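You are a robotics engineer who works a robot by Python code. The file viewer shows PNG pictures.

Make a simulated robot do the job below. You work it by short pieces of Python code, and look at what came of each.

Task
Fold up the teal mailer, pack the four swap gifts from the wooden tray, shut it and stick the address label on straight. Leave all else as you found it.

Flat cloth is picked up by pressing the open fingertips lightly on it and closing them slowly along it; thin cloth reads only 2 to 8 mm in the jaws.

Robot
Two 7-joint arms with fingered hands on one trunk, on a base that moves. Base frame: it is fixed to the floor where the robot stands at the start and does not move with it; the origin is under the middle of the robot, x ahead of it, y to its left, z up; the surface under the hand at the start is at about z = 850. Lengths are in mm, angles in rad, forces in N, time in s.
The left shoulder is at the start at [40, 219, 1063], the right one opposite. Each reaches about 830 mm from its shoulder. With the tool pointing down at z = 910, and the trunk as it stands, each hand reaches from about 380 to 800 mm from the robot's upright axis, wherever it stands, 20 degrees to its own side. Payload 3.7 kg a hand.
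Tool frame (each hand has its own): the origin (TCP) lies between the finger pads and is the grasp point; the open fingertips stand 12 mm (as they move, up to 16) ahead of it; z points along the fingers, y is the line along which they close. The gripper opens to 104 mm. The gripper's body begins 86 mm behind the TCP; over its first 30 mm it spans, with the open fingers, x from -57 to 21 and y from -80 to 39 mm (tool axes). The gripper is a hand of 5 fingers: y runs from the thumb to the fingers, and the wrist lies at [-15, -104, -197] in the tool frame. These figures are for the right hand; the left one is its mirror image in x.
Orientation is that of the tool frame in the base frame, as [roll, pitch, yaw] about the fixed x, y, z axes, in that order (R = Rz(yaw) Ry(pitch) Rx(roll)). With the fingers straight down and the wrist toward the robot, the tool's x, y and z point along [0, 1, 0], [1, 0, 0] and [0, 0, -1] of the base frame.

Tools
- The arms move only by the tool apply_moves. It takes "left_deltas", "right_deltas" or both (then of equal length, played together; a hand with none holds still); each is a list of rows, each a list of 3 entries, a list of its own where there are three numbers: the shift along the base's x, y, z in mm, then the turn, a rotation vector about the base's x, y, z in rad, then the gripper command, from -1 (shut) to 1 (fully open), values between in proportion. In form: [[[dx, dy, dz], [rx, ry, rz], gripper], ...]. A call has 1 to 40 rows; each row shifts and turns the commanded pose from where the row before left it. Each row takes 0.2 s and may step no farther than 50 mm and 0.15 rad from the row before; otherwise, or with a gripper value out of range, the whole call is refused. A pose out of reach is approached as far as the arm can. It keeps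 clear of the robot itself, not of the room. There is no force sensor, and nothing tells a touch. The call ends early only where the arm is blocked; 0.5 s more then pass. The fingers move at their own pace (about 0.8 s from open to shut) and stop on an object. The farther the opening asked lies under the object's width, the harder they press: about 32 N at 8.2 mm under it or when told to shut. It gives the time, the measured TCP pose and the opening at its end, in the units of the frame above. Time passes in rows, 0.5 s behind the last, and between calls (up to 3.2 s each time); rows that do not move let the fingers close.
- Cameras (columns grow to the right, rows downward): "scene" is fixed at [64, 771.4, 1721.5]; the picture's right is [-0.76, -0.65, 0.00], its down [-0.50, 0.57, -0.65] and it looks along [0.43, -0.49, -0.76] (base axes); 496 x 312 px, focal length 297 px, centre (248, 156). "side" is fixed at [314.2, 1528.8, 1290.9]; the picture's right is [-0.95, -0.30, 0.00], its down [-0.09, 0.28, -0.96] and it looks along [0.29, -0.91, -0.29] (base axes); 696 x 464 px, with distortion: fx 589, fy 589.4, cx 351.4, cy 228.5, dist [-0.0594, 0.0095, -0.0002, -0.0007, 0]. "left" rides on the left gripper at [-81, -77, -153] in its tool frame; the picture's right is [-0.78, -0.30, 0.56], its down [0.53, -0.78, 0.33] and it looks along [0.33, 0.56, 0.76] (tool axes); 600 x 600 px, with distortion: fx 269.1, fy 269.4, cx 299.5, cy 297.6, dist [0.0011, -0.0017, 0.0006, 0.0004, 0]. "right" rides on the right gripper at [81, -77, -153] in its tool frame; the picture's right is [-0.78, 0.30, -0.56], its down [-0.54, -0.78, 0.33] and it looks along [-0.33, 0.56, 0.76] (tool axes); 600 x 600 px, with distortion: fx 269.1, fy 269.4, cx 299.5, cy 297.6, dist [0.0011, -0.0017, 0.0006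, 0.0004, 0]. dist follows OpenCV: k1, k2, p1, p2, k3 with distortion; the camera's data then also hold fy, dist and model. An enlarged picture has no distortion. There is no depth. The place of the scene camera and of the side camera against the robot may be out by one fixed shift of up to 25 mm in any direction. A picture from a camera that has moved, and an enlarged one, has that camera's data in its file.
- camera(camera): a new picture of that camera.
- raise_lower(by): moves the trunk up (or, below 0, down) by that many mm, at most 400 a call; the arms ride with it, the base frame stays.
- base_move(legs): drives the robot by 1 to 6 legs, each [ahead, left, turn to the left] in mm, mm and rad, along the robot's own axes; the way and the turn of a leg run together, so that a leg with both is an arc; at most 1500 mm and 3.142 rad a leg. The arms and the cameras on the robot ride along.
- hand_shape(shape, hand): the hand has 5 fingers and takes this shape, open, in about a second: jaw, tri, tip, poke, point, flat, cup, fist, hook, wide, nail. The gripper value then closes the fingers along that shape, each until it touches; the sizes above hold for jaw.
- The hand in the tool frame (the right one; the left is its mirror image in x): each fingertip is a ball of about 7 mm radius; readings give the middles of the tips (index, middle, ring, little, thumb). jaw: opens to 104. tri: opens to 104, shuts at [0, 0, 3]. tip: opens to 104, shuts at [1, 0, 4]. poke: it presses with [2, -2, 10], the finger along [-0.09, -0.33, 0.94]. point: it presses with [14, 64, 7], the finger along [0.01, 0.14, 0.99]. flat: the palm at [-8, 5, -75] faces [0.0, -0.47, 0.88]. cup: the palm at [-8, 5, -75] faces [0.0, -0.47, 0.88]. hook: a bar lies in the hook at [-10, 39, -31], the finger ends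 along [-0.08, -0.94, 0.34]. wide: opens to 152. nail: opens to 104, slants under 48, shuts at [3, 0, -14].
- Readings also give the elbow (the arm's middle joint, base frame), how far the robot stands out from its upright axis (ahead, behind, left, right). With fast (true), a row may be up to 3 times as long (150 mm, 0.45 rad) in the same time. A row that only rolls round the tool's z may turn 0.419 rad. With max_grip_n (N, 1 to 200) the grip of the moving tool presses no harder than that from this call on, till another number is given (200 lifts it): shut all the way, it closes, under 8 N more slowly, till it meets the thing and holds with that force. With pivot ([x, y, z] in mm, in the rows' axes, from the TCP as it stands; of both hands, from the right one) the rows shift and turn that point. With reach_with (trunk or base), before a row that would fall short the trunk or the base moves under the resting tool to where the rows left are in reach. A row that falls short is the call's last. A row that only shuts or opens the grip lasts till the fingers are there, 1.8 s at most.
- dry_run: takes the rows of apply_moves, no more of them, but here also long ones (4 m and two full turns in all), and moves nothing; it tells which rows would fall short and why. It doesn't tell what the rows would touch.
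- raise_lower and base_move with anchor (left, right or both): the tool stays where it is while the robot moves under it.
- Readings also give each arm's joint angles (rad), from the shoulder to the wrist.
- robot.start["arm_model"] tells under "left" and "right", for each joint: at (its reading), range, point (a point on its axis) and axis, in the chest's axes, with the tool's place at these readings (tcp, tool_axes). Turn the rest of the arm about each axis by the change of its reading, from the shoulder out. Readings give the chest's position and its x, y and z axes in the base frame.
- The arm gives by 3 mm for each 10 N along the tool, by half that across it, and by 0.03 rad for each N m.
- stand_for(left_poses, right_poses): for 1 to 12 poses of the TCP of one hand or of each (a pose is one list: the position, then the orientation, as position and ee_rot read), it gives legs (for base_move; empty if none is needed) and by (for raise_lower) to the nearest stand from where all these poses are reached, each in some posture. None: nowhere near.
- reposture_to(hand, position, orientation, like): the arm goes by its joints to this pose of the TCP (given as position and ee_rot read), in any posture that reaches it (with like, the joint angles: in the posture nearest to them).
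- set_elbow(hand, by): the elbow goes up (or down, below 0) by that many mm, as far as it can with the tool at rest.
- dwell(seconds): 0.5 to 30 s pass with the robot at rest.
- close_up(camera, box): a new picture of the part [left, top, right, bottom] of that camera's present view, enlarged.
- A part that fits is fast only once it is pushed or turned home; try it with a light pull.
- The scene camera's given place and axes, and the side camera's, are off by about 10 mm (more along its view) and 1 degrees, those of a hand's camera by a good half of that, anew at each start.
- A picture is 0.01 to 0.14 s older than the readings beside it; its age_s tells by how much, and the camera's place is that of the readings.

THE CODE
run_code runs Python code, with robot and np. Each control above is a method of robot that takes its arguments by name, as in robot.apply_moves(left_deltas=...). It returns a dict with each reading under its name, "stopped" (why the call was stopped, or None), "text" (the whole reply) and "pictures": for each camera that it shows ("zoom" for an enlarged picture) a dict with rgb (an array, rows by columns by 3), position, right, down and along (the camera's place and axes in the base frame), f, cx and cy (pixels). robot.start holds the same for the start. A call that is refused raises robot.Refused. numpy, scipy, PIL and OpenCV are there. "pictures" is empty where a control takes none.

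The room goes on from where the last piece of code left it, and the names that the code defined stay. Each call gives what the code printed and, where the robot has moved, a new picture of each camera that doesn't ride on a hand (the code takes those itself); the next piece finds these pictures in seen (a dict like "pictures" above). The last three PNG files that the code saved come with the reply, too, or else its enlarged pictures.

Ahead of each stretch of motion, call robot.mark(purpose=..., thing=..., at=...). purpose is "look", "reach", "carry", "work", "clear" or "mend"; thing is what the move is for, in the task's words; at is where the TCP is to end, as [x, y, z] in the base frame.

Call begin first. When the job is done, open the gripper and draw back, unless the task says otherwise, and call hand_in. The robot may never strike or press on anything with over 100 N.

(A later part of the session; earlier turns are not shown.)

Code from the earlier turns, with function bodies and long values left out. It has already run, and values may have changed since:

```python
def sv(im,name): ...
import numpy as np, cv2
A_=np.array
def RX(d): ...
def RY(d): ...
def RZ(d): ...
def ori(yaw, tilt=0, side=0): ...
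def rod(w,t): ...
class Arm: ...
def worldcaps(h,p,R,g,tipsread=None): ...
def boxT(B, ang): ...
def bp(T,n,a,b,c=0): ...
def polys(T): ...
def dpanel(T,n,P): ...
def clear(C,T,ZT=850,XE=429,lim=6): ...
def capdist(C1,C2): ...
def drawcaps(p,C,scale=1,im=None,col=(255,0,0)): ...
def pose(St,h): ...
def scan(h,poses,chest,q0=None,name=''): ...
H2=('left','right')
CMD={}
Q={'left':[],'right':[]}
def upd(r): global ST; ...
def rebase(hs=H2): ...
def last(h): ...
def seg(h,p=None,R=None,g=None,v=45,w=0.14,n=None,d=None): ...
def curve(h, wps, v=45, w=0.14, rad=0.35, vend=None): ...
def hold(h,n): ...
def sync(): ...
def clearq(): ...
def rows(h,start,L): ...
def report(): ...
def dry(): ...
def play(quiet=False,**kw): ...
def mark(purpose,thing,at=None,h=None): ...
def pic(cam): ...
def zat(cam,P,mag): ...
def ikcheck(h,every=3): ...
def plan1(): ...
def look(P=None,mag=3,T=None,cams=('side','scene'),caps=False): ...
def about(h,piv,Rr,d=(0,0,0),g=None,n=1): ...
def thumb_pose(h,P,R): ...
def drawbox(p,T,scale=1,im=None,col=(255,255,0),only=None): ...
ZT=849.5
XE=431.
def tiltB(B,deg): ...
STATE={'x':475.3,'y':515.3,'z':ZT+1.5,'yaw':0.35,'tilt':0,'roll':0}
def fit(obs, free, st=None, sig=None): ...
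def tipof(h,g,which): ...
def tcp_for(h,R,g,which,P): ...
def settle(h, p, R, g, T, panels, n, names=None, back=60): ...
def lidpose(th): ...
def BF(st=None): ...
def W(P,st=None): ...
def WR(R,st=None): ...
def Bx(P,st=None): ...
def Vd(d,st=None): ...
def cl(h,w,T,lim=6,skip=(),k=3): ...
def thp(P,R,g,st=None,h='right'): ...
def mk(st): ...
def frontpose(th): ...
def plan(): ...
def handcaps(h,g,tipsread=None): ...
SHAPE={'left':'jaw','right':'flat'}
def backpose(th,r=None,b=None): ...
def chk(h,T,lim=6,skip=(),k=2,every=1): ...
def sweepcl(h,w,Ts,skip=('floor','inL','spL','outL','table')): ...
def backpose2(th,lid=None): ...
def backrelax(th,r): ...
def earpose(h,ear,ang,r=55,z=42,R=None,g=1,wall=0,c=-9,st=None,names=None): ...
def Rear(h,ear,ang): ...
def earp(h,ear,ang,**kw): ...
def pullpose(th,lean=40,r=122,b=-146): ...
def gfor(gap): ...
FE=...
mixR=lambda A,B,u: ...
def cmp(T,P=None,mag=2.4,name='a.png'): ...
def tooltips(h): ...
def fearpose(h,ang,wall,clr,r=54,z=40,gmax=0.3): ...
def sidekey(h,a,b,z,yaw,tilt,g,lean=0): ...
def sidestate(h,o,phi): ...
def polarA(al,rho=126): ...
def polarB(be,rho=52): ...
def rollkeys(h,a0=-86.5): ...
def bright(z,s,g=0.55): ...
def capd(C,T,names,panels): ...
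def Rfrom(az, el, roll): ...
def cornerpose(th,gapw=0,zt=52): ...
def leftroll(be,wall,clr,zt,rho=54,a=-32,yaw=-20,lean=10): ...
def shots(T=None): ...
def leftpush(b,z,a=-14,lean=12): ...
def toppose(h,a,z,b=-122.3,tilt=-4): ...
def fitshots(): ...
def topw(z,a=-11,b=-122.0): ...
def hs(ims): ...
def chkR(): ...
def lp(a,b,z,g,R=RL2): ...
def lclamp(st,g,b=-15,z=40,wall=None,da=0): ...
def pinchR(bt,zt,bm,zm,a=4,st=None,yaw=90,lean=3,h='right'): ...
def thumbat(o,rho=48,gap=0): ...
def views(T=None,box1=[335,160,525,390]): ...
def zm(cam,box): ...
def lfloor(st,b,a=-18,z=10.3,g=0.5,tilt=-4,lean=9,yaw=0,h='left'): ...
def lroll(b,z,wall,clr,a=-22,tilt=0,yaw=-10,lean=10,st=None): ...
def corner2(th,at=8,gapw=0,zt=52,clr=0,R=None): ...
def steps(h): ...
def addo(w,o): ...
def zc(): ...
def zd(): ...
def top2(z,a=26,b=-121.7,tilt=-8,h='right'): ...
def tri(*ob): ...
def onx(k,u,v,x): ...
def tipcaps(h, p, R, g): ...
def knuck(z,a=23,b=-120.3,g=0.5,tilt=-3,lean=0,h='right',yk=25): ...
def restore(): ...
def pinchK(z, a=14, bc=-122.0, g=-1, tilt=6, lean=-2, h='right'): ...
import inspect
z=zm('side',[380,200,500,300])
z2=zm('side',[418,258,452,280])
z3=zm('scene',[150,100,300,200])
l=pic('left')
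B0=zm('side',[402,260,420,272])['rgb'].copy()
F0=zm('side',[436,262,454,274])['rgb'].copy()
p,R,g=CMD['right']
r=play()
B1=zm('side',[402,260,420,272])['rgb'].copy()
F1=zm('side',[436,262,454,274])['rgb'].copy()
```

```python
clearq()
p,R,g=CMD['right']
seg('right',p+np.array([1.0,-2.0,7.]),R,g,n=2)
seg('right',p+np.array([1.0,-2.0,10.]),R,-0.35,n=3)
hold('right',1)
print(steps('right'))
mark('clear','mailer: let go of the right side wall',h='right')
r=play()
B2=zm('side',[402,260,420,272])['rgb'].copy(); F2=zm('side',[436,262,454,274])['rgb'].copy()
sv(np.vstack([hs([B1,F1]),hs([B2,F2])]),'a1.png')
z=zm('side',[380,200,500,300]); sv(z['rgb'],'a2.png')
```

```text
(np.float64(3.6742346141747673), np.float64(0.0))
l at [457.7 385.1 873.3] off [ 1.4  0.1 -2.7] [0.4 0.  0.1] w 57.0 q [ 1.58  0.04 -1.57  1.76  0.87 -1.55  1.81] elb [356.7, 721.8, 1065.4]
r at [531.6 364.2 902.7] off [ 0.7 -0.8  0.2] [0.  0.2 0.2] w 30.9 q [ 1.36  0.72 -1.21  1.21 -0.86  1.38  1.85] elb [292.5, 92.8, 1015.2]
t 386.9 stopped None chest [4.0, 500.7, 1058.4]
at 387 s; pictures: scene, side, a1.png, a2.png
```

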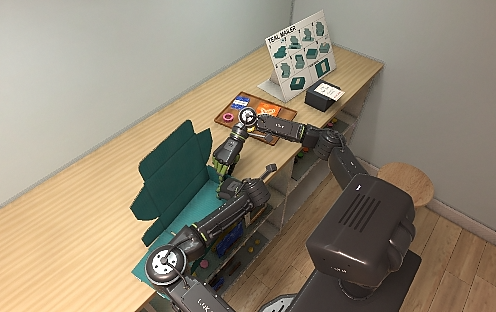

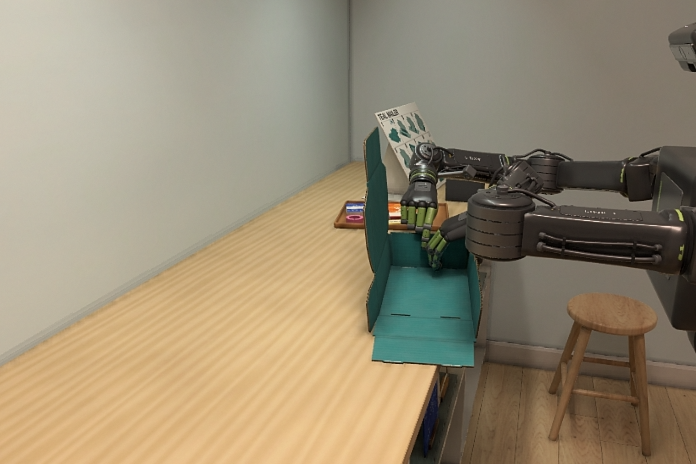

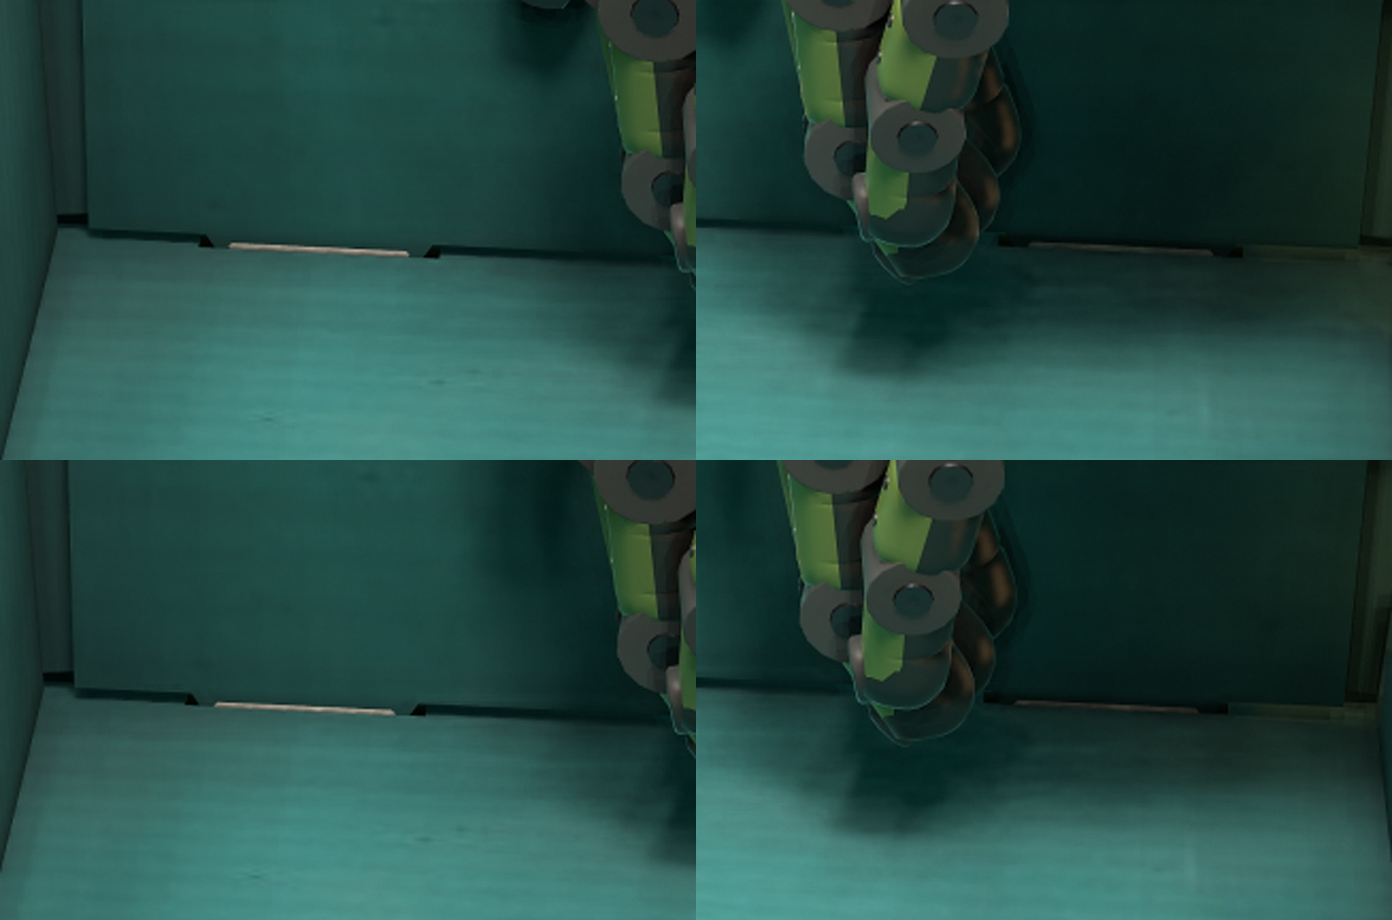

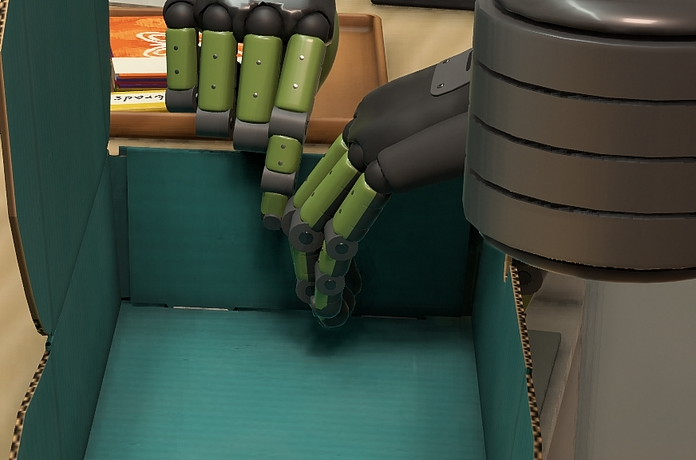

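```python
import inspect
STATE.update(spR=80,inR=100)
views(mk(STATE))
```

```text
at 387 s; pictures: a.png, b.png
```

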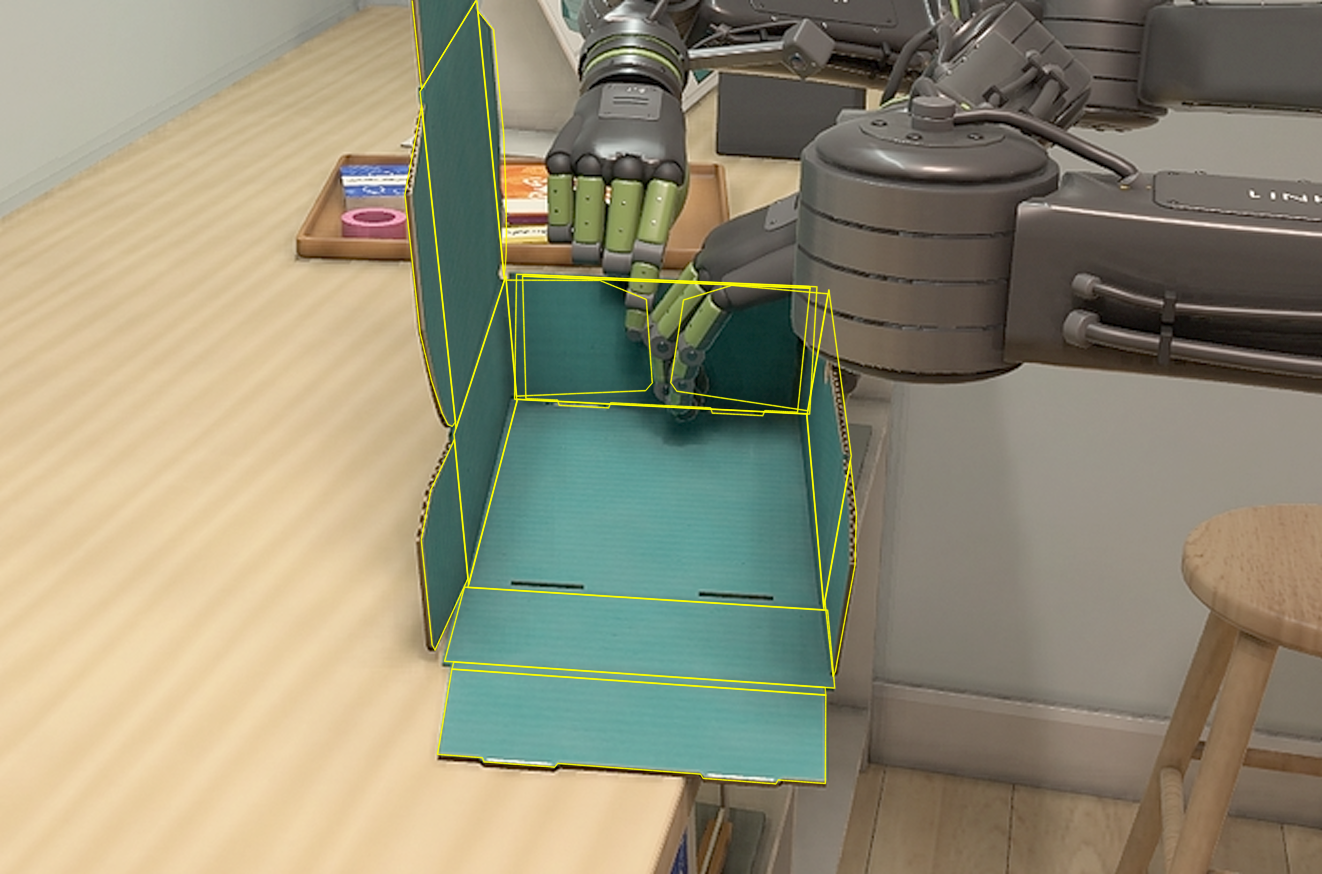

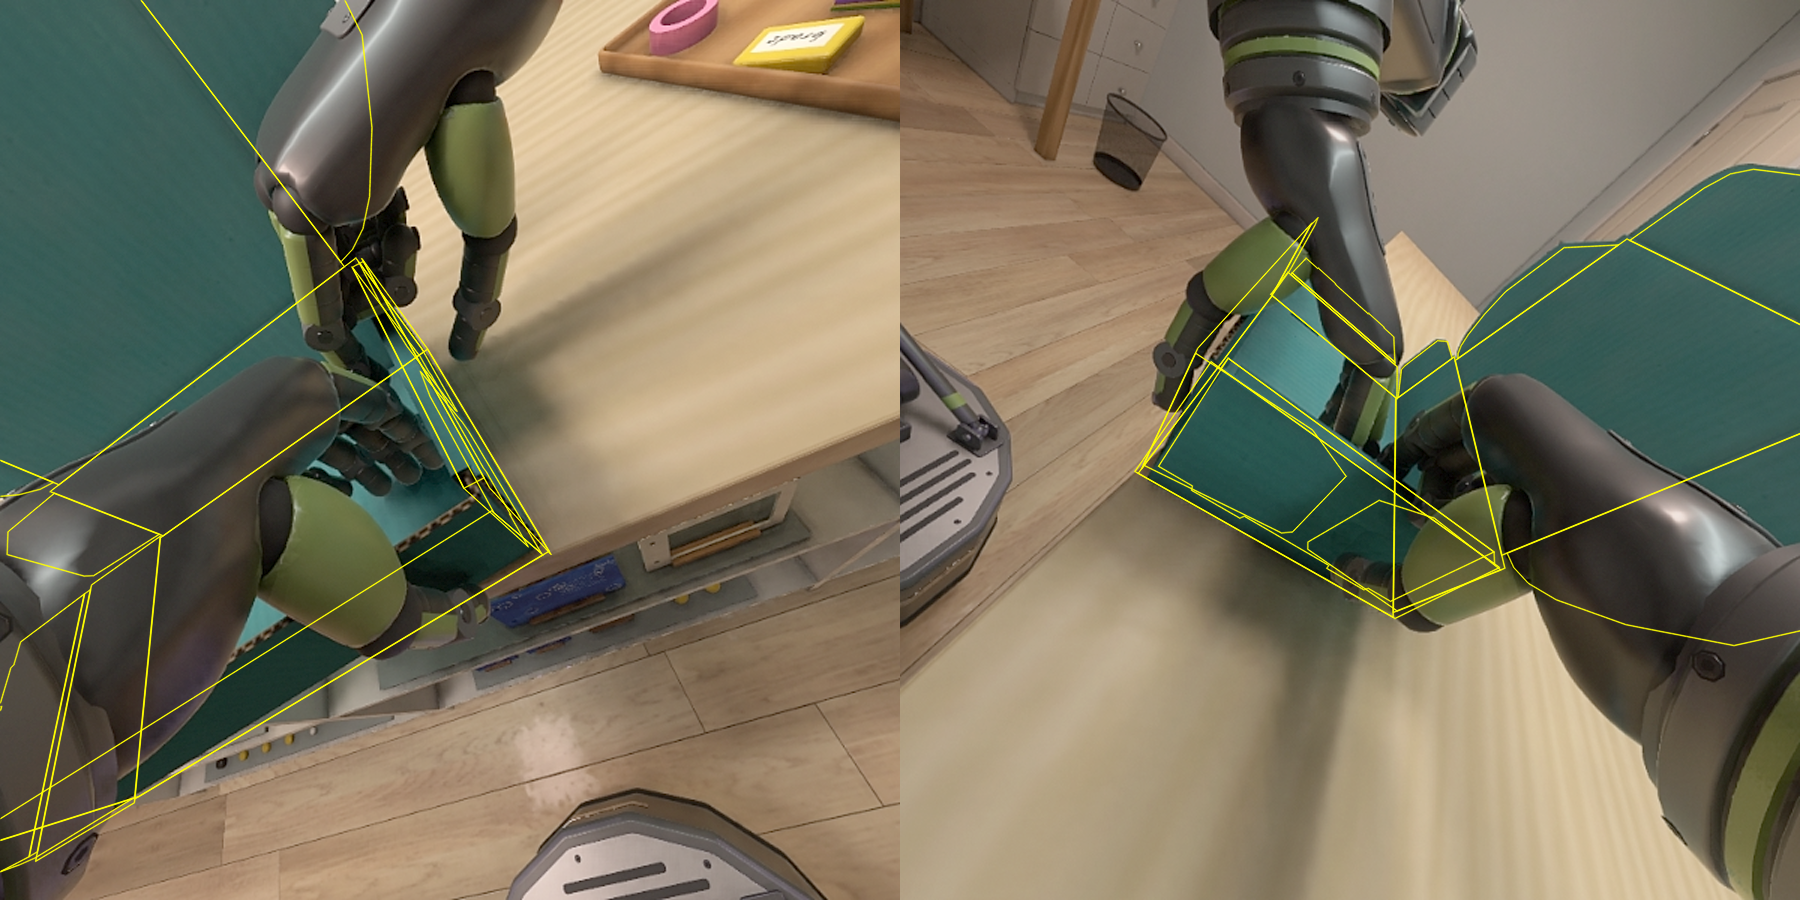

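```python
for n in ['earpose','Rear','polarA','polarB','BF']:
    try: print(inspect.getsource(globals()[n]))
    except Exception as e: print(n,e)
T=mk(STATE)
FH=lfloor(STATE,25,h='right')
print('floor hold',FH[0].round(0),cl('right',FH,T,8,k=6))
for ang in [-18,0,20,45,70,95,120,140,152,158]:
    w=earp('left','beL',ang,wall=84.4)
    Tq=mk(dict(STATE,beL=ang))
    print(ang,w[0].round(0),round(float(w[2]),2),cl('left',w[:3],Tq,8,k=5),capdist(worldcaps('left',*w[:3]),worldcaps('right',*FH)))
for ang,wall,clr in FE:
    w=fearpose('left',ang,84,clr)
    print(ang,w[0].round(0),round(float(w[2]),2),cl('left',w[:3],w[3],8,k=5),capdist(worldcaps('left',*w[:3]),worldcaps('right',*FH)))
```

```text
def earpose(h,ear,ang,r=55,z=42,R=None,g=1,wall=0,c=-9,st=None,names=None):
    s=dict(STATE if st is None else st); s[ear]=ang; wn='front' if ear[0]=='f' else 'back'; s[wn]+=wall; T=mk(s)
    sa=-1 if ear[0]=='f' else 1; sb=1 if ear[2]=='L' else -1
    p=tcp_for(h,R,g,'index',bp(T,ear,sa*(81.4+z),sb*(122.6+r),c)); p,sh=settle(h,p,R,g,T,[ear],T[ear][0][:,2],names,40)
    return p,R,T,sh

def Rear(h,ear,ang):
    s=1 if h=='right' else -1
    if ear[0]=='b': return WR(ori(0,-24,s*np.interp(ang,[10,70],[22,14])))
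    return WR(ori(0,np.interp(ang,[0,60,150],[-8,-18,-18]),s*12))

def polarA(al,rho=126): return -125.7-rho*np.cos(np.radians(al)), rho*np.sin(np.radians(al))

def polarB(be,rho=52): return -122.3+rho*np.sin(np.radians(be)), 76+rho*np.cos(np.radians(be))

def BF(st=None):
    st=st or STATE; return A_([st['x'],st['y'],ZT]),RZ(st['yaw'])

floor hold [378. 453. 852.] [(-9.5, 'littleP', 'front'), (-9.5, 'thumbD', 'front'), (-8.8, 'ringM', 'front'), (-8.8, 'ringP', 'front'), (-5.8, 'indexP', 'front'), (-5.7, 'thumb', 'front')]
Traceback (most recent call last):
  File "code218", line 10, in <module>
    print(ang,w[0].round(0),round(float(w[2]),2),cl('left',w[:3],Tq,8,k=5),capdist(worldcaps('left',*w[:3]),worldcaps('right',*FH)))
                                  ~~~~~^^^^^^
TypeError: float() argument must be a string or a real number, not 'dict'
at 387 s; pictures: none, as the robot has not moved
```

```python
SHAPE['right']='jaw'
FH=lfloor(STATE,25,h='right'); CF=worldcaps('right',*FH)
print('floor hold',FH[0].round(0),cl('right',FH,T,8,k=6))
print([c[0] for c in CF])
for ang in [-18,0,20,45,70,95,120,140,152,158]:
    w=earp('left','beL',ang,wall=0)
    print(ang,w[0].round(0),cl('left',(w[0],w[1],1),w[2],8,k=5),capdist(worldcaps('left',w[0],w[1],1),CF))
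for ang,wall,clr in FE:
    w=fearpose('left',ang,84,clr)
    print(ang,w[0].round(0),round(float(w[2]),2),cl('left',w[:3],w[3],8,k=5),capdist(worldcaps('left',*w[:3]),CF))
SHAPE['right']='tip'
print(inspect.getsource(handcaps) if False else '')
```

```text
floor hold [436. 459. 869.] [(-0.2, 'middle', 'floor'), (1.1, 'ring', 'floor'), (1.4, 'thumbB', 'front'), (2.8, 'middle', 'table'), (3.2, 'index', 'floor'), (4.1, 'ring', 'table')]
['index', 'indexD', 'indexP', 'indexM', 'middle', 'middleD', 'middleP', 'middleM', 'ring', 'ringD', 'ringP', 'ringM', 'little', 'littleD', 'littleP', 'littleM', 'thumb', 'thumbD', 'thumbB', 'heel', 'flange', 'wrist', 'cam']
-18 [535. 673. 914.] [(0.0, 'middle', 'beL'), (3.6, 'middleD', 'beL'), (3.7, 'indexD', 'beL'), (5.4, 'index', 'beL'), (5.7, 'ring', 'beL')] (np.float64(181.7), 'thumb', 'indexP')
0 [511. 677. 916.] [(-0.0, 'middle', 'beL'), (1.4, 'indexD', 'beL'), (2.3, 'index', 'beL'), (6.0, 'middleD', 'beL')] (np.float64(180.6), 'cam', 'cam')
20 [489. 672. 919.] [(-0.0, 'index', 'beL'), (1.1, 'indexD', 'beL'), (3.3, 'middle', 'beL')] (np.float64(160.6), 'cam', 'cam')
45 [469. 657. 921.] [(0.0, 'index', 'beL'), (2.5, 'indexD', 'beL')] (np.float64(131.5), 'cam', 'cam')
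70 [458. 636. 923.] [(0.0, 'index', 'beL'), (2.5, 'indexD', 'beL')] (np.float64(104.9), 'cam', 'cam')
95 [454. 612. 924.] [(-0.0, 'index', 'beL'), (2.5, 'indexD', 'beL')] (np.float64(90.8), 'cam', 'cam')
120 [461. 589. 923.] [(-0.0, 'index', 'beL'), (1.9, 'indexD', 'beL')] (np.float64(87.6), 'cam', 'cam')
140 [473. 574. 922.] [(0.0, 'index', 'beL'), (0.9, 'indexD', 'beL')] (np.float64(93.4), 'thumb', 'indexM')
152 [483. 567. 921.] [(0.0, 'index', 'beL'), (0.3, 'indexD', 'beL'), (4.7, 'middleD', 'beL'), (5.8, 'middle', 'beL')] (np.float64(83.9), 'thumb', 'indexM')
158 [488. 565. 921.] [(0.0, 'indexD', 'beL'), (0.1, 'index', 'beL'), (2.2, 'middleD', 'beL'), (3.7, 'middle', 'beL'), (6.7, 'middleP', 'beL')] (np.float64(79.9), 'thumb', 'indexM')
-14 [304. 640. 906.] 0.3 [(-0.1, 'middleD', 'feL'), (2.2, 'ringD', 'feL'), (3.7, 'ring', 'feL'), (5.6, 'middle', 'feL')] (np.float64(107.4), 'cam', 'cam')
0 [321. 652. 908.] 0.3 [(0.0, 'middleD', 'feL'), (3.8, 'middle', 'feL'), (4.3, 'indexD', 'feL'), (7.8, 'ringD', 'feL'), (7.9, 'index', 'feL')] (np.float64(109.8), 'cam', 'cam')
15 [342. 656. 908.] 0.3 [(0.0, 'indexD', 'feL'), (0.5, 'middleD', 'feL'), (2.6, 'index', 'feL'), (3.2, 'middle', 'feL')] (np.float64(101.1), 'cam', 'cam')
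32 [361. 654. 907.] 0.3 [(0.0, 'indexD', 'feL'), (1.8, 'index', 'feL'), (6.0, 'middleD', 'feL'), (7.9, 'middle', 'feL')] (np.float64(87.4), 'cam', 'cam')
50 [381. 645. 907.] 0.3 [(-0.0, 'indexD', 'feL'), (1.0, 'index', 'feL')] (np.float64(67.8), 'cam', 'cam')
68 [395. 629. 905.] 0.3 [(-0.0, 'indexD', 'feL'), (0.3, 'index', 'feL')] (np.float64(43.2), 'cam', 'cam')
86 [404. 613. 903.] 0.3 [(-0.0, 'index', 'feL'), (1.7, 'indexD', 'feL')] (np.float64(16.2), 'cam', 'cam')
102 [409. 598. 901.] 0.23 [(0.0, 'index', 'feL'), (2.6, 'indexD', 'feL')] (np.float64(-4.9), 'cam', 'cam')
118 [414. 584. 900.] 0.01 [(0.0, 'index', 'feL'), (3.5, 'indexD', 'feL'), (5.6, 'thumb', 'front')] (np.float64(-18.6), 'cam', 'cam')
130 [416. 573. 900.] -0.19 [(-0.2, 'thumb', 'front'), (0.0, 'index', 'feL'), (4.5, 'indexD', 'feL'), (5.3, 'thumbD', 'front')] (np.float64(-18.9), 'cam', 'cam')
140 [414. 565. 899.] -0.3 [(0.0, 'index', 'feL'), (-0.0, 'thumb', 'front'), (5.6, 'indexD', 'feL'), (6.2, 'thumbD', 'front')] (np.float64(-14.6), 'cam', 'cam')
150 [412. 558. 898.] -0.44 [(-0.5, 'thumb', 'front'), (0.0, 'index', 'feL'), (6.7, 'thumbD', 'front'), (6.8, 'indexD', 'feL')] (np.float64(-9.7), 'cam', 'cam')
at 387 s; pictures: none, as the robot has not moved
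```

```python
SHAPE['right']='jaw'
STf=dict(STATE,front=86.5); Tf=mk(STf)
FEW=[fearpose('left',ang,85,clr) for ang,wall,clr in FE]
CL_=[worldcaps('left',*w[:3]) for w in FEW[6:]]
res=[]
for b in (35,45,55):
  for yaw in (0,-10,-20):
    for lean in (9,14):
      for tilt in (-4,2):
        for g in (0.5,0.3):
          for a in (-18,):
            w=lfloor(STATE,b,a=a,g=g,tilt=tilt,lean=lean,yaw=yaw,h='right'); C=worldcaps('right',*w)
            d=min(capdist(c,C)[0] for c in CL_)
            tp=Bx([w[0]+w[1]@tipof('right',g,n) for n in ('index','middle','ring','little','thumb')])
            res.append((b,yaw,lean,tilt,g,round(d),[(round(x,1),n,pn) for x,n,pn in cl('right',w,Tf,8,skip=('floor','table'),k=2)],tp[:,2].round(1).tolist()))
for r_ in res:
    if r_[5]>15: print(r_)
SHAPE['right']='tip'
```

```text
(45, -20, 14, 2, 0.5, 22, [(-2.6, 'littleM', 'inR'), (-1.8, 'littleM', 'spR')], [15.1, 10.3, 10.2, 22.5, 11.4])
(45, -20, 14, 2, 0.3, 19, [(-5.7, 'thumbB', 'front'), (-0.9, 'littleM', 'inR')], [15.0, 10.3, 10.2, 21.6, 11.7])
(55, -20, 9, 2, 0.5, 21, [(-2.1, 'littleM', 'spR'), (-2.0, 'littleM', 'inR')], [13.7, 10.3, 11.7, 25.6, 10.5])
(55, -20, 9, 2, 0.3, 19, [(-3.6, 'thumbB', 'front'), (-0.8, 'littleM', 'inR')], [13.6, 10.3, 11.7, 24.6, 10.8])
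(55, -20, 14, -4, 0.5, 18, [(-5.4, 'littleM', 'spR'), (-4.8, 'littleM', 'inR')], [15.1, 10.3, 10.1, 22.5, 21.1])
(55, -20, 14, -4, 0.3, 17, [(-4.8, 'thumbB', 'front'), (-4.7, 'littleM', 'spR')], [15.0, 10.3, 10.1, 21.5, 20.3])
(55, -20, 14, 2, 0.5, 31, [(-9.3, 'littleM', 'spR'), (-8.3, 'littleM', 'inR')], [15.1, 10.3, 10.2, 22.5, 11.4])
(55, -20, 14, 2, 0.3, 28, [(-8.3, 'littleM', 'spR'), (-7.8, 'littleM', 'inR')], [15.0, 10.3, 10.2, 21.6, 11.7])
at 387 s; pictures: none, as the robot has not moved
```

```python
SHAPE['right']='jaw'
T=mk(STATE)
res=[]
for b in (5,20):
  for yaw in (-30,-45,-60):
    for lean in (9,):
      for tilt in (-6,1):
        for g in (0.3,-0.1):
          for a in (0,15,30):
            w=lfloor(STATE,b,a=a,g=g,tilt=tilt,lean=lean,yaw=yaw,h='right'); C=worldcaps('right',*w)
            d=min(capdist(c,C)[0] for c in CL_[1::2])
            tp=Bx([w[0]+w[1]@tipof('right',g,n) for n in ('index','middle','ring','little','thumb')])
            c=cl('right',w,T,25,skip=('floor','table'),k=1)
            if d>20 and (not c or c[0][0]>4): print(b,yaw,lean,tilt,g,a,round(d),[(round(x,1),n,pn) for x,n,pn in c],tp[:,2].round(1).tolist(),tp[4].round(0))
SHAPE['right']='tip'
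```

```text
5 -45 9 -6 0.3 15 20 [(23.0, 'thumbD', 'front')] [13.6, 10.3, 11.5, 24.5, 22.2] [-50. -55.  22.]
5 -45 9 -6 0.3 30 30 [(16.5, 'littleP', 'back')] [13.6, 10.3, 11.5, 24.5, 22.2] [-35. -55.  22.]
5 -45 9 -6 -0.1 15 20 [] [13.4, 10.3, 11.6, 22.4, 19.8] [-35. -40.  20.]
5 -45 9 -6 -0.1 30 32 [(12.3, 'littleP', 'back')] [13.4, 10.3, 11.6, 22.4, 19.8] [-20. -40.  20.]
5 -45 9 1 0.3 0 27 [(4.6, 'thumbD', 'front')] [13.6, 10.3, 11.7, 24.6, 12.2] [-65. -55.  12.]
5 -45 9 1 0.3 15 31 [(19.5, 'thumbD', 'front')] [13.6, 10.3, 11.7, 24.6, 12.2] [-50. -55.  12.]
5 -45 9 1 0.3 30 37 [(19.0, 'littleD', 'back')] [13.6, 10.3, 11.7, 24.6, 12.2] [-35. -55.  12.]
5 -45 9 1 -0.1 0 22 [(17.1, 'thumbD', 'front')] [13.4, 10.3, 11.7, 22.7, 12.4] [-51. -41.  12.]
5 -45 9 1 -0.1 15 28 [] [13.4, 10.3, 11.7, 22.7, 12.4] [-36. -41.  12.]
5 -45 9 1 -0.1 30 35 [(16.3, 'littleP', 'back')] [13.4, 10.3, 11.7, 22.7, 12.4] [-21. -41.  12.]
5 -60 9 -6 0.3 0 44 [(24.7, 'thumb', 'front')] [13.6, 10.3, 11.5, 24.5, 22.2] [-50. -70.  22.]
5 -60 9 -6 0.3 15 51 [] [13.6, 10.3, 11.5, 24.5, 22.2] [-35. -70.  22.]
5 -60 9 -6 0.3 30 60 [(10.2, 'littleP', 'back')] [13.6, 10.3, 11.5, 24.5, 22.2] [-20. -70.  22.]
5 -60 9 -6 -0.1 0 39 [] [13.4, 10.3, 11.6, 22.4, 19.8] [-40. -52.  20.]
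5 -60 9 -6 -0.1 15 47 [(20.9, 'littleM', 'lid')] [13.4, 10.3, 11.6, 22.4, 19.8] [-25. -52.  20.]
5 -60 9 -6 -0.1 30 57 [(6.0, 'littleM', 'lid')] [13.4, 10.3, 11.6, 22.4, 19.8] [-10. -52.  20.]
5 -60 9 1 0.3 0 62 [(21.9, 'thumbB', 'inR')] [13.6, 10.3, 11.7, 24.6, 12.2] [-50. -71.  12.]
5 -60 9 1 0.3 15 67 [(21.9, 'thumbB', 'inR')] [13.6, 10.3, 11.7, 24.6, 12.2] [-35. -71.  12.]
5 -60 9 1 0.3 30 73 [(13.1, 'littleD', 'back')] [13.6, 10.3, 11.7, 24.6, 12.2] [-20. -71.  12.]
5 -60 9 1 -0.1 0 55 [] [13.4, 10.3, 11.7, 22.7, 12.4] [-40. -53.  12.]
5 -60 9 1 -0.1 15 61 [] [13.4, 10.3, 11.7, 22.7, 12.4] [-25. -53.  12.]
5 -60 9 1 -0.1 30 68 [(10.2, 'littleP', 'back')] [13.4, 10.3, 11.7, 22.7, 12.4] [-10. -53.  12.]
20 -30 9 -6 -0.1 30 24 [(19.6, 'littleP', 'back')] [13.4, 10.3, 11.6, 22.4, 19.8] [-28. -41.  20.]
20 -45 9 -6 0.3 0 25 [(8.1, 'thumbD', 'front')] [13.6, 10.3, 11.5, 24.5, 22.2] [-65. -70.  22.]
20 -45 9 -6 0.3 15 32 [(23.0, 'thumbD', 'front')] [13.6, 10.3, 11.5, 24.5, 22.2] [-50. -70.  22.]
20 -45 9 -6 0.3 30 40 [(16.5, 'littleP', 'back')] [13.6, 10.3, 11.5, 24.5, 22.2] [-35. -70.  22.]
20 -45 9 -6 -0.1 0 22 [(20.2, 'thumbD', 'front')] [13.4, 10.3, 11.6, 22.4, 19.8] [-50. -55.  20.]
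20 -45 9 -6 -0.1 15 31 [] [13.4, 10.3, 11.6, 22.4, 19.8] [-35. -55.  20.]
20 -45 9 -6 -0.1 30 41 [(12.3, 'littleP', 'back')] [13.4, 10.3, 11.6, 22.4, 19.8] [-20. -55.  20.]
20 -45 9 1 0.3 0 41 [(4.6, 'thumbD', 'front')] [13.6, 10.3, 11.7, 24.6, 12.2] [-65. -70.  12.]
20 -45 9 1 0.3 15 44 [(19.5, 'thumbD', 'front')] [13.6, 10.3, 11.7, 24.6, 12.2] [-50. -70.  12.]
20 -45 9 1 0.3 30 49 [(19.0, 'littleD', 'back')] [13.6, 10.3, 11.7, 24.6, 12.2] [-35. -70.  12.]
20 -45 9 1 -0.1 0 35 [(17.1, 'thumbD', 'front')] [13.4, 10.3, 11.7, 22.7, 12.4] [-51. -56.  12.]
20 -45 9 1 -0.1 15 40 [(23.9, 'heel', 'spR')] [13.4, 10.3, 11.7, 22.7, 12.4] [-36. -56.  12.]
20 -45 9 1 -0.1 30 46 [(16.3, 'littleP', 'back')] [13.4, 10.3, 11.7, 22.7, 12.4] [-21. -56.  12.]
20 -60 9 -6 0.3 0 58 [(16.3, 'thumbD', 'inR')] [13.6, 10.3, 11.5, 24.5, 22.2] [-50. -85.  22.]
20 -60 9 -6 0.3 15 64 [(16.3, 'thumbD', 'inR')] [13.6, 10.3, 11.5, 24.5, 22.2] [-35. -85.  22.]
20 -60 9 -6 0.3 30 72 [(10.2, 'littleP', 'back')] [13.6, 10.3, 11.5, 24.5, 22.2] [-20. -85.  22.]
20 -60 9 -6 -0.1 0 52 [] [13.4, 10.3, 11.6, 22.4, 19.8] [-40. -67.  20.]
20 -60 9 -6 -0.1 15 59 [(20.9, 'littleM', 'lid')] [13.4, 10.3, 11.6, 22.4, 19.8] [-25. -67.  20.]
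20 -60 9 -6 -0.1 30 68 [(6.0, 'littleM', 'lid')] [13.4, 10.3, 11.6, 22.4, 19.8] [-10. -67.  20.]
20 -60 9 1 0.3 0 76 [(7.0, 'thumbB', 'inR')] [13.6, 10.3, 11.7, 24.6, 12.2] [-50. -86.  12.]
20 -60 9 1 0.3 15 80 [(7.0, 'thumbB', 'inR')] [13.6, 10.3, 11.7, 24.6, 12.2] [-35. -86.  12.]
20 -60 9 1 0.3 30 86 [(7.0, 'thumbB', 'inR')] [13.6, 10.3, 11.7, 24.6, 12.2] [-20. -86.  12.]
20 -60 9 1 -0.1 0 69 [(18.4, 'thumbB', 'inR')] [13.4, 10.3, 11.7, 22.7, 12.4] [-40. -68.  12.]
20 -60 9 1 -0.1 15 74 [(18.4, 'thumbB', 'inR')] [13.4, 10.3, 11.7, 22.7, 12.4] [-25. -68.  12.]
20 -60 9 1 -0.1 30 80 [(10.2, 'littleP', 'back')] [13.4, 10.3, 11.7, 22.7, 12.4] [-10. -68.  12.]
at 387 s; pictures: none, as the robot has not moved
```

```python
T=mk(STATE)
SHAPE['right']='jaw'
def rhold(z=10.3,st=None,b=12,a=15,g=-0.1): return lfloor(STATE if st is None else st,b,a=a,z=z,g=g,tilt=-1,lean=11,yaw=-50,h='right')
FH=rhold(); HOV=(FH[0]+A_([0,0,85.]),FH[1],1.0)
print(cl('right',HOV,T,25), Bx([FH[0]+FH[1]@tipof('right',-0.1,n) for n in ('index','middle','ring','little','thumb')]).round(1))
SHAPE['right']='tip'
e=earp('left','beL',-18,wall=0); E0=(e[0],e[1],1.0)
E0a=(E0[0]-E0[1][:,2]*50+Vd([0,14,4]),E0[1],1.0); E0b=(E0a[0]+Vd([-62,-22,14]),E0[1],1.0)
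clearq()
pL,RL,gL=CMD['left']
curve('left',[(pL+Vd([-4,10,50]),RL,0.45),(pL+Vd([0,45,92]),mixR(RL,E0[1],0.25),0.7),(E0b[0]+Vd([-25,-60,5]),mixR(RL,E0[1],0.85),1.0),E0b],v=45,w=0.14)
pR,RR,gR=CMD['right']
seg('right',pR+A_([0,0,14.]),RR,-0.2,n=1)
curve('right',[(pR+A_([0,0,46.]),RR,0.1),(0.5*(pR+HOV[0])+A_([0,0,28.]),mixR(RR,HOV[1],0.45),0.6),HOV],v=22,w=0.1)
n=max(len(Q['left']),len(Q['right'])); print(len(Q['left']),len(Q['right']))
for h in H2: hold(h,n-len(Q[h]))
print(steps('left'),steps('right'))
for i in range(n):
    a,b=Q['left'][i],Q['right'][i]; Cb=tipcaps('right',*b)
    print(i,a[0].round(0),cl('left',a,T,10,k=2),'|',b[0].round(0),[(round(float(x),1),y,z_) for x,y,z_ in clear(Cb,T,ZT,XE,lim=10)][:2],capdist(worldcaps('left',*a),Cb))
for u in np.linspace(0,1,5): print(cl('left',(E0b[0]*(1-u)+E0a[0]*u,E0[1],1),T,12),cl('left',(E0a[0]*(1-u)+E0[0]*u,E0[1],1),T,12))
print(dry())
```

```text
[(23.7, 'little', 'lid')] [[  2.3  -1.3  14. ]
 [ 15.  -12.   10.3]
 [ 28.6 -22.1  11.1]
 [ 42.5 -32.4  21.4]
 [-32.4 -52.2  14.9]]
8 10
(np.float64(44.28784194459684), np.float64(0.09152846895177026)) (np.float64(21.993939198783853), np.float64(0.09997933784624469))
0 [452. 394. 919.] [(4.3, 'thumb', 'front')] | [531. 365. 917.] [] (np.float64(11.2), 'indexD', 'index')
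1 [450. 419. 955.] [] | [531. 365. 939.] [] (np.float64(16.7), 'index', 'index')
2 [454. 459. 970.] [] | [526. 375. 950.] [] (np.float64(32.4), 'index', 'index')
3 [459. 503. 972.] [] | [520. 388. 952.] [(8.3, 'thumb', 'spR'), (8.4, 'thumb', 'outR')] (np.float64(57.8), 'index', 'index')
4 [465. 547. 975.] [] | [514. 400. 953.] [(5.6, 'thumb', 'spR'), (6.9, 'thumb', 'outR')] (np.float64(86.2), 'index', 'index')
5 [471. 590. 978.] [] | [509. 412. 954.] [(6.5, 'thumb', 'spR'), (8.0, 'thumb', 'inR')] (np.float64(116.8), 'index', 'index')
6 [480. 634. 978.] [] | [504. 422. 954.] [] (np.float64(148.8), 'index', 'index')
7 [490. 677. 974.] [] | [499. 433. 953.] [] (np.float64(181.5), 'index', 'index')
8 [490. 677. 974.] [] | [494. 443. 952.] [] (np.float64(170.8), 'index', 'index')
9 [490. 677. 974.] [] | [489. 453. 951.] [] (np.float64(160.8), 'index', 'index')
[] []
[] []
[] []
[] []
[] []
10 rows: every row is in reach
left fingertips at the last pose, as now bent (base frame): [[523.0, 674.0, 959.0], [519.0, 689.0, 953.0], [516.0, 705.0, 951.0], [517.0, 724.0, 955.0], [456.0, 670.0, 988.0]]
right fingertips at the last pose, as now bent (base frame): [[500.0, 472.0, 948.0], [504.0, 439.0, 999.0], [518.0, 428.0, 1005.0], [528.0, 420.0, 1010.0], [477.0, 431.0, 949.0]]
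{'stopped': None, 'text': 'every row is in reach\nleft fingertips at the last pose, as now bent (base frame): [[523.0, 674.0, 959.0], [519.0, 689.0, 953.0], [516.0, 705.0, 951.0], [517.0, 724.0, 955.0], [456.0, 670.0, 988.0]]\nright fingertips at the last pose, as now bent (base frame): [[500.0, 472.0, 948.0], [504.0, 439.0, 999.0], [518.0, 428.0, 1005.0], [528.0, 420.0, 1010.0], [477.0, 431.0, 949.0]]', 'every row is in reach': '', 'left fingertips at the last pose, as now bent (base frame)': [[523.0, 674.0, 959.0], [519.0, 689.0, 953.0], [516.0, 705.0, 951.0], [517.0, 724.0, 955.0], [456.0, 670.0, 988.0]], 'right fingertips at the last pose, as now bent (base frame)': [[500.0, 472.0, 948.0], [504.0, 439.0, 999.0], [518.0, 428.0, 1005.0], [528.0, 420.0, 1010.0], [477.0, 431.0, 949.0]], 'pictures': {}}
at 387 s; pictures: scene, side
```

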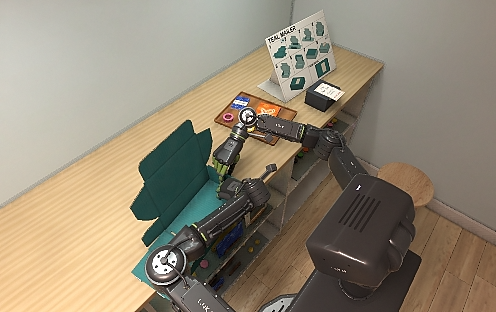

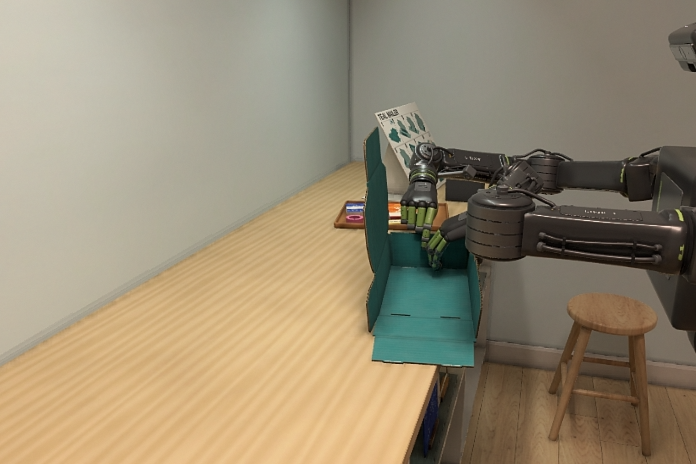

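```python
clearq()
HOV=(FH[0]+A_([0,0,88.]),FH[1],1.0)
curve('left',[(pL+Vd([-8,6,45]),RL,0.5),(pL+Vd([-3,42,92]),mixR(RL,E0[1],0.25),0.7),(E0b[0]+Vd([-25,-60,5]),mixR(RL,E0[1],0.85),1.0),E0b],v=37,w=0.14)
seg('right',pR+A_([0,0,14.]),RR,-0.2,n=1)
curve('right',[(pR+A_([0,0,50.]),RR,0.1),(0.5*(pR+HOV[0])+A_([0,0,34.]),mixR(RR,HOV[1],0.45),0.5),HOV],v=24,w=0.11)
n=max(len(Q['left']),len(Q['right'])); print(len(Q['left']),len(Q['right']))
for h in H2: hold(h,n-len(Q[h]))
print(steps('left'),steps('right'))
bad=[(i,cl('left',Q['left'][i],T,5,k=1),clear(tipcaps('right',*Q['right'][i]),T,ZT,XE,lim=5)[:1]) for i in range(n)]
print([b for b in bad if b[1] or b[2]])
assert 'every row' in dry()['text']
mark('reach','mailer: back-left ear (right hand to hold the floor)',h='left')
r=play(max_grip_n=10)
r=robot.hand_shape(shape='jaw',hand='right'); SHAPE['right']='jaw'; upd(r)
CMD['right']=(CMD['right'][0],CMD['right'][1],1.0)
views(mk(STATE))
```

```text
10 10
(np.float64(35.70960689871082), np.float64(0.0795566685466754)) (np.float64(22.226207847535193), np.float64(0.10187011930120284))
[]
10 rows: every row is in reach
left fingertips at the last pose, as now bent (base frame): [[523.0, 674.0, 959.0], [519.0, 689.0, 953.0], [516.0, 705.0, 951.0], [517.0, 724.0, 955.0], [456.0, 670.0, 988.0]]
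right fingertips at the last pose, as now bent (base frame): [[500.0, 472.0, 951.0], [503.0, 439.0, 1002.0], [517.0, 428.0, 1008.0], [528.0, 420.0, 1013.0], [476.0, 431.0, 952.0]]
l at [492.1 678.  974.3] off [ 1.9  1.2 -0. ] [ 0.3  0.3 -0.1] w 97.1 q [ 1.54  0.84 -1.13  1.7   1.55 -1.6   1.19] elb [262.8, 949.4, 1063.4]
r at [489.2 451.9 954.5] off [-0.1 -1.3  0.1] [0.2 0.2 0. ] w 102.4 q [ 2.01  0.64 -1.92  1.64 -0.95  0.87  3.01] elb [288.8, 114.6, 1168.6]
t 390.2 stopped None chest [4.3, 504.1, 1061.7]
at 391 s; pictures: scene, side, a.png, b.png
```

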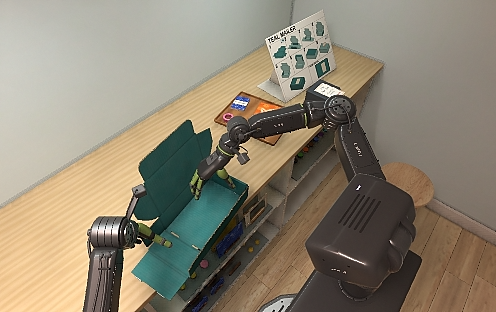

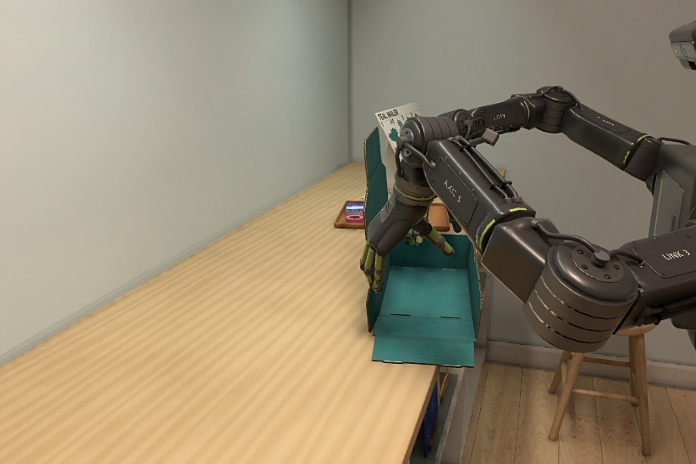

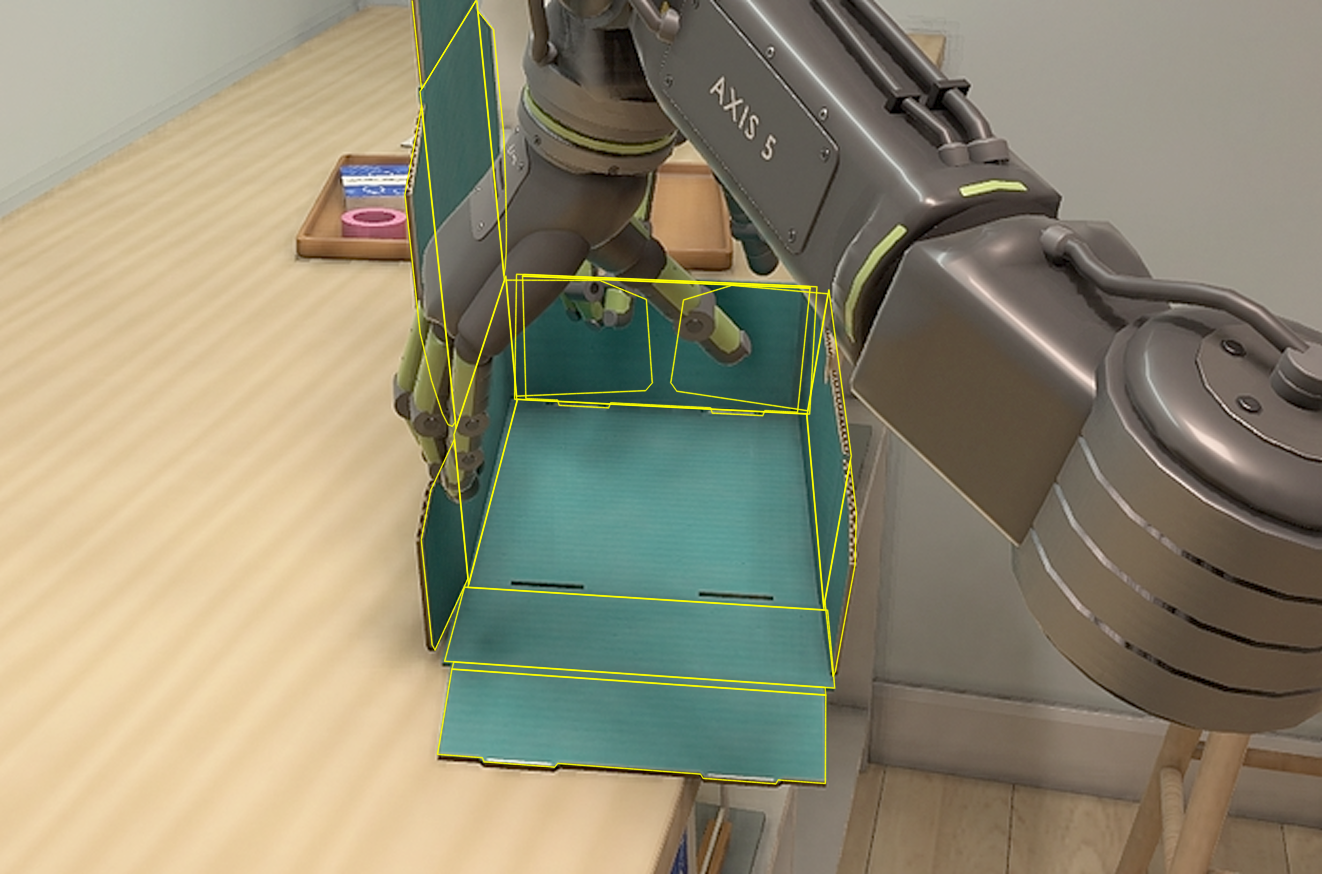

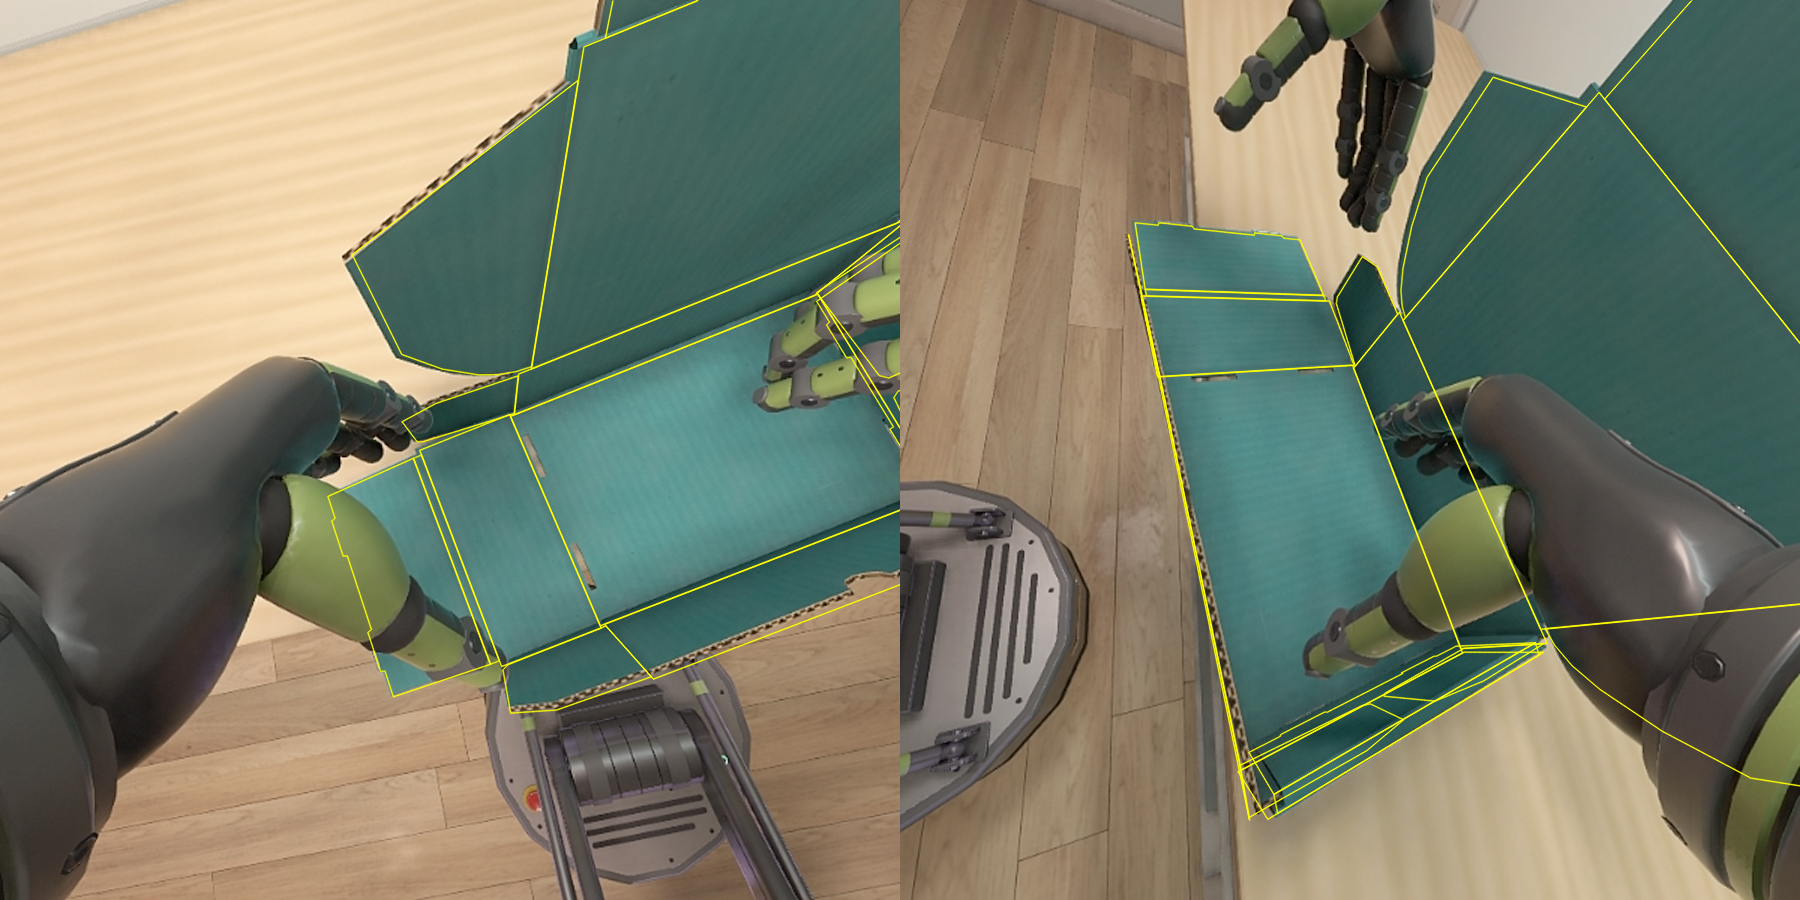

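```python
z=zm('side',[395,222,470,282]); sv(bright(z,1.6,0.6),'a1.png')
STATE.update(front=85.2)
T=mk(STATE)
clearq()
FH=rhold(); FP=rhold(z=10.3-10)
curve('right',[(FH[0]+A_([0,0,45.]),FH[1],0.1),(FH[0]+A_([0,0,8.]),FH[1],-0.1)],v=25)
seg('right',FP[0],FP[1],-0.1,n=3)
curve('left',[E0a,(E0[0]+Vd([3,3,8]),E0[1],1.0),E0],v=24)
print(len(Q['left']),len(Q['right']))
n=max(len(Q['left']),len(Q['right']))
for h in H2: hold(h,n-len(Q[h]))
ANG=[-5,8,22,36,50,64,78,92,106,120,133,144,152,158]
for ang in ANG:
    w=earp('left','beL',ang,wall=0); Q['left'].append((w[0],w[1],1.0))
hold('right',len(ANG))
print(steps('left'),steps('right'))
for i in range(n): print(i,Q['left'][i][0].round(0),cl('left',Q['left'][i],T,8,k=2),'|',Q['right'][i][0].round(0),cl('right',Q['right'][i],T,8,k=2))
r=dry()
```

```text
5 7
(np.float64(23.578534722734656), np.float64(0.03257947937056085)) (np.float64(20.0), np.float64(8.041658115722306e-17))
0 [511. 688. 969.] [] | [489. 453. 934.] []
1 [531. 699. 965.] [] | [489. 453. 914.] []
2 [545. 700. 951.] [] | [489. 453. 894.] []
3 [540. 685. 933.] [] | [489. 453. 874.] [(7.8, 'middle', 'floor')]
4 [535. 673. 914.] [] | [489. 453. 868.] [(1.8, 'middle', 'floor'), (2.6, 'ring', 'floor')]
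5 [535. 673. 914.] [] | [489. 453. 862.] [(-4.2, 'middle', 'floor'), (-3.4, 'ring', 'floor')]
6 [535. 673. 914.] [] | [489. 453. 856.] [(-7.5, 'middle', 'floor'), (-7.5, 'ring', 'floor')]
21 rows: every row is in reach
left fingertips at the last pose, as now bent (base frame): [[542.0, 565.0, 896.0], [537.0, 581.0, 892.0], [535.0, 598.0, 892.0], [533.0, 616.0, 907.0], [433.0, 555.0, 944.0]]
right fingertips at the last pose, as now bent (base frame): [[514.0, 504.0, 854.0], [528.0, 497.0, 850.0], [543.0, 488.0, 851.0], [558.0, 476.0, 866.0], [458.0, 400.0, 856.0]]
at 395 s; pictures: scene, side, a1.png
```

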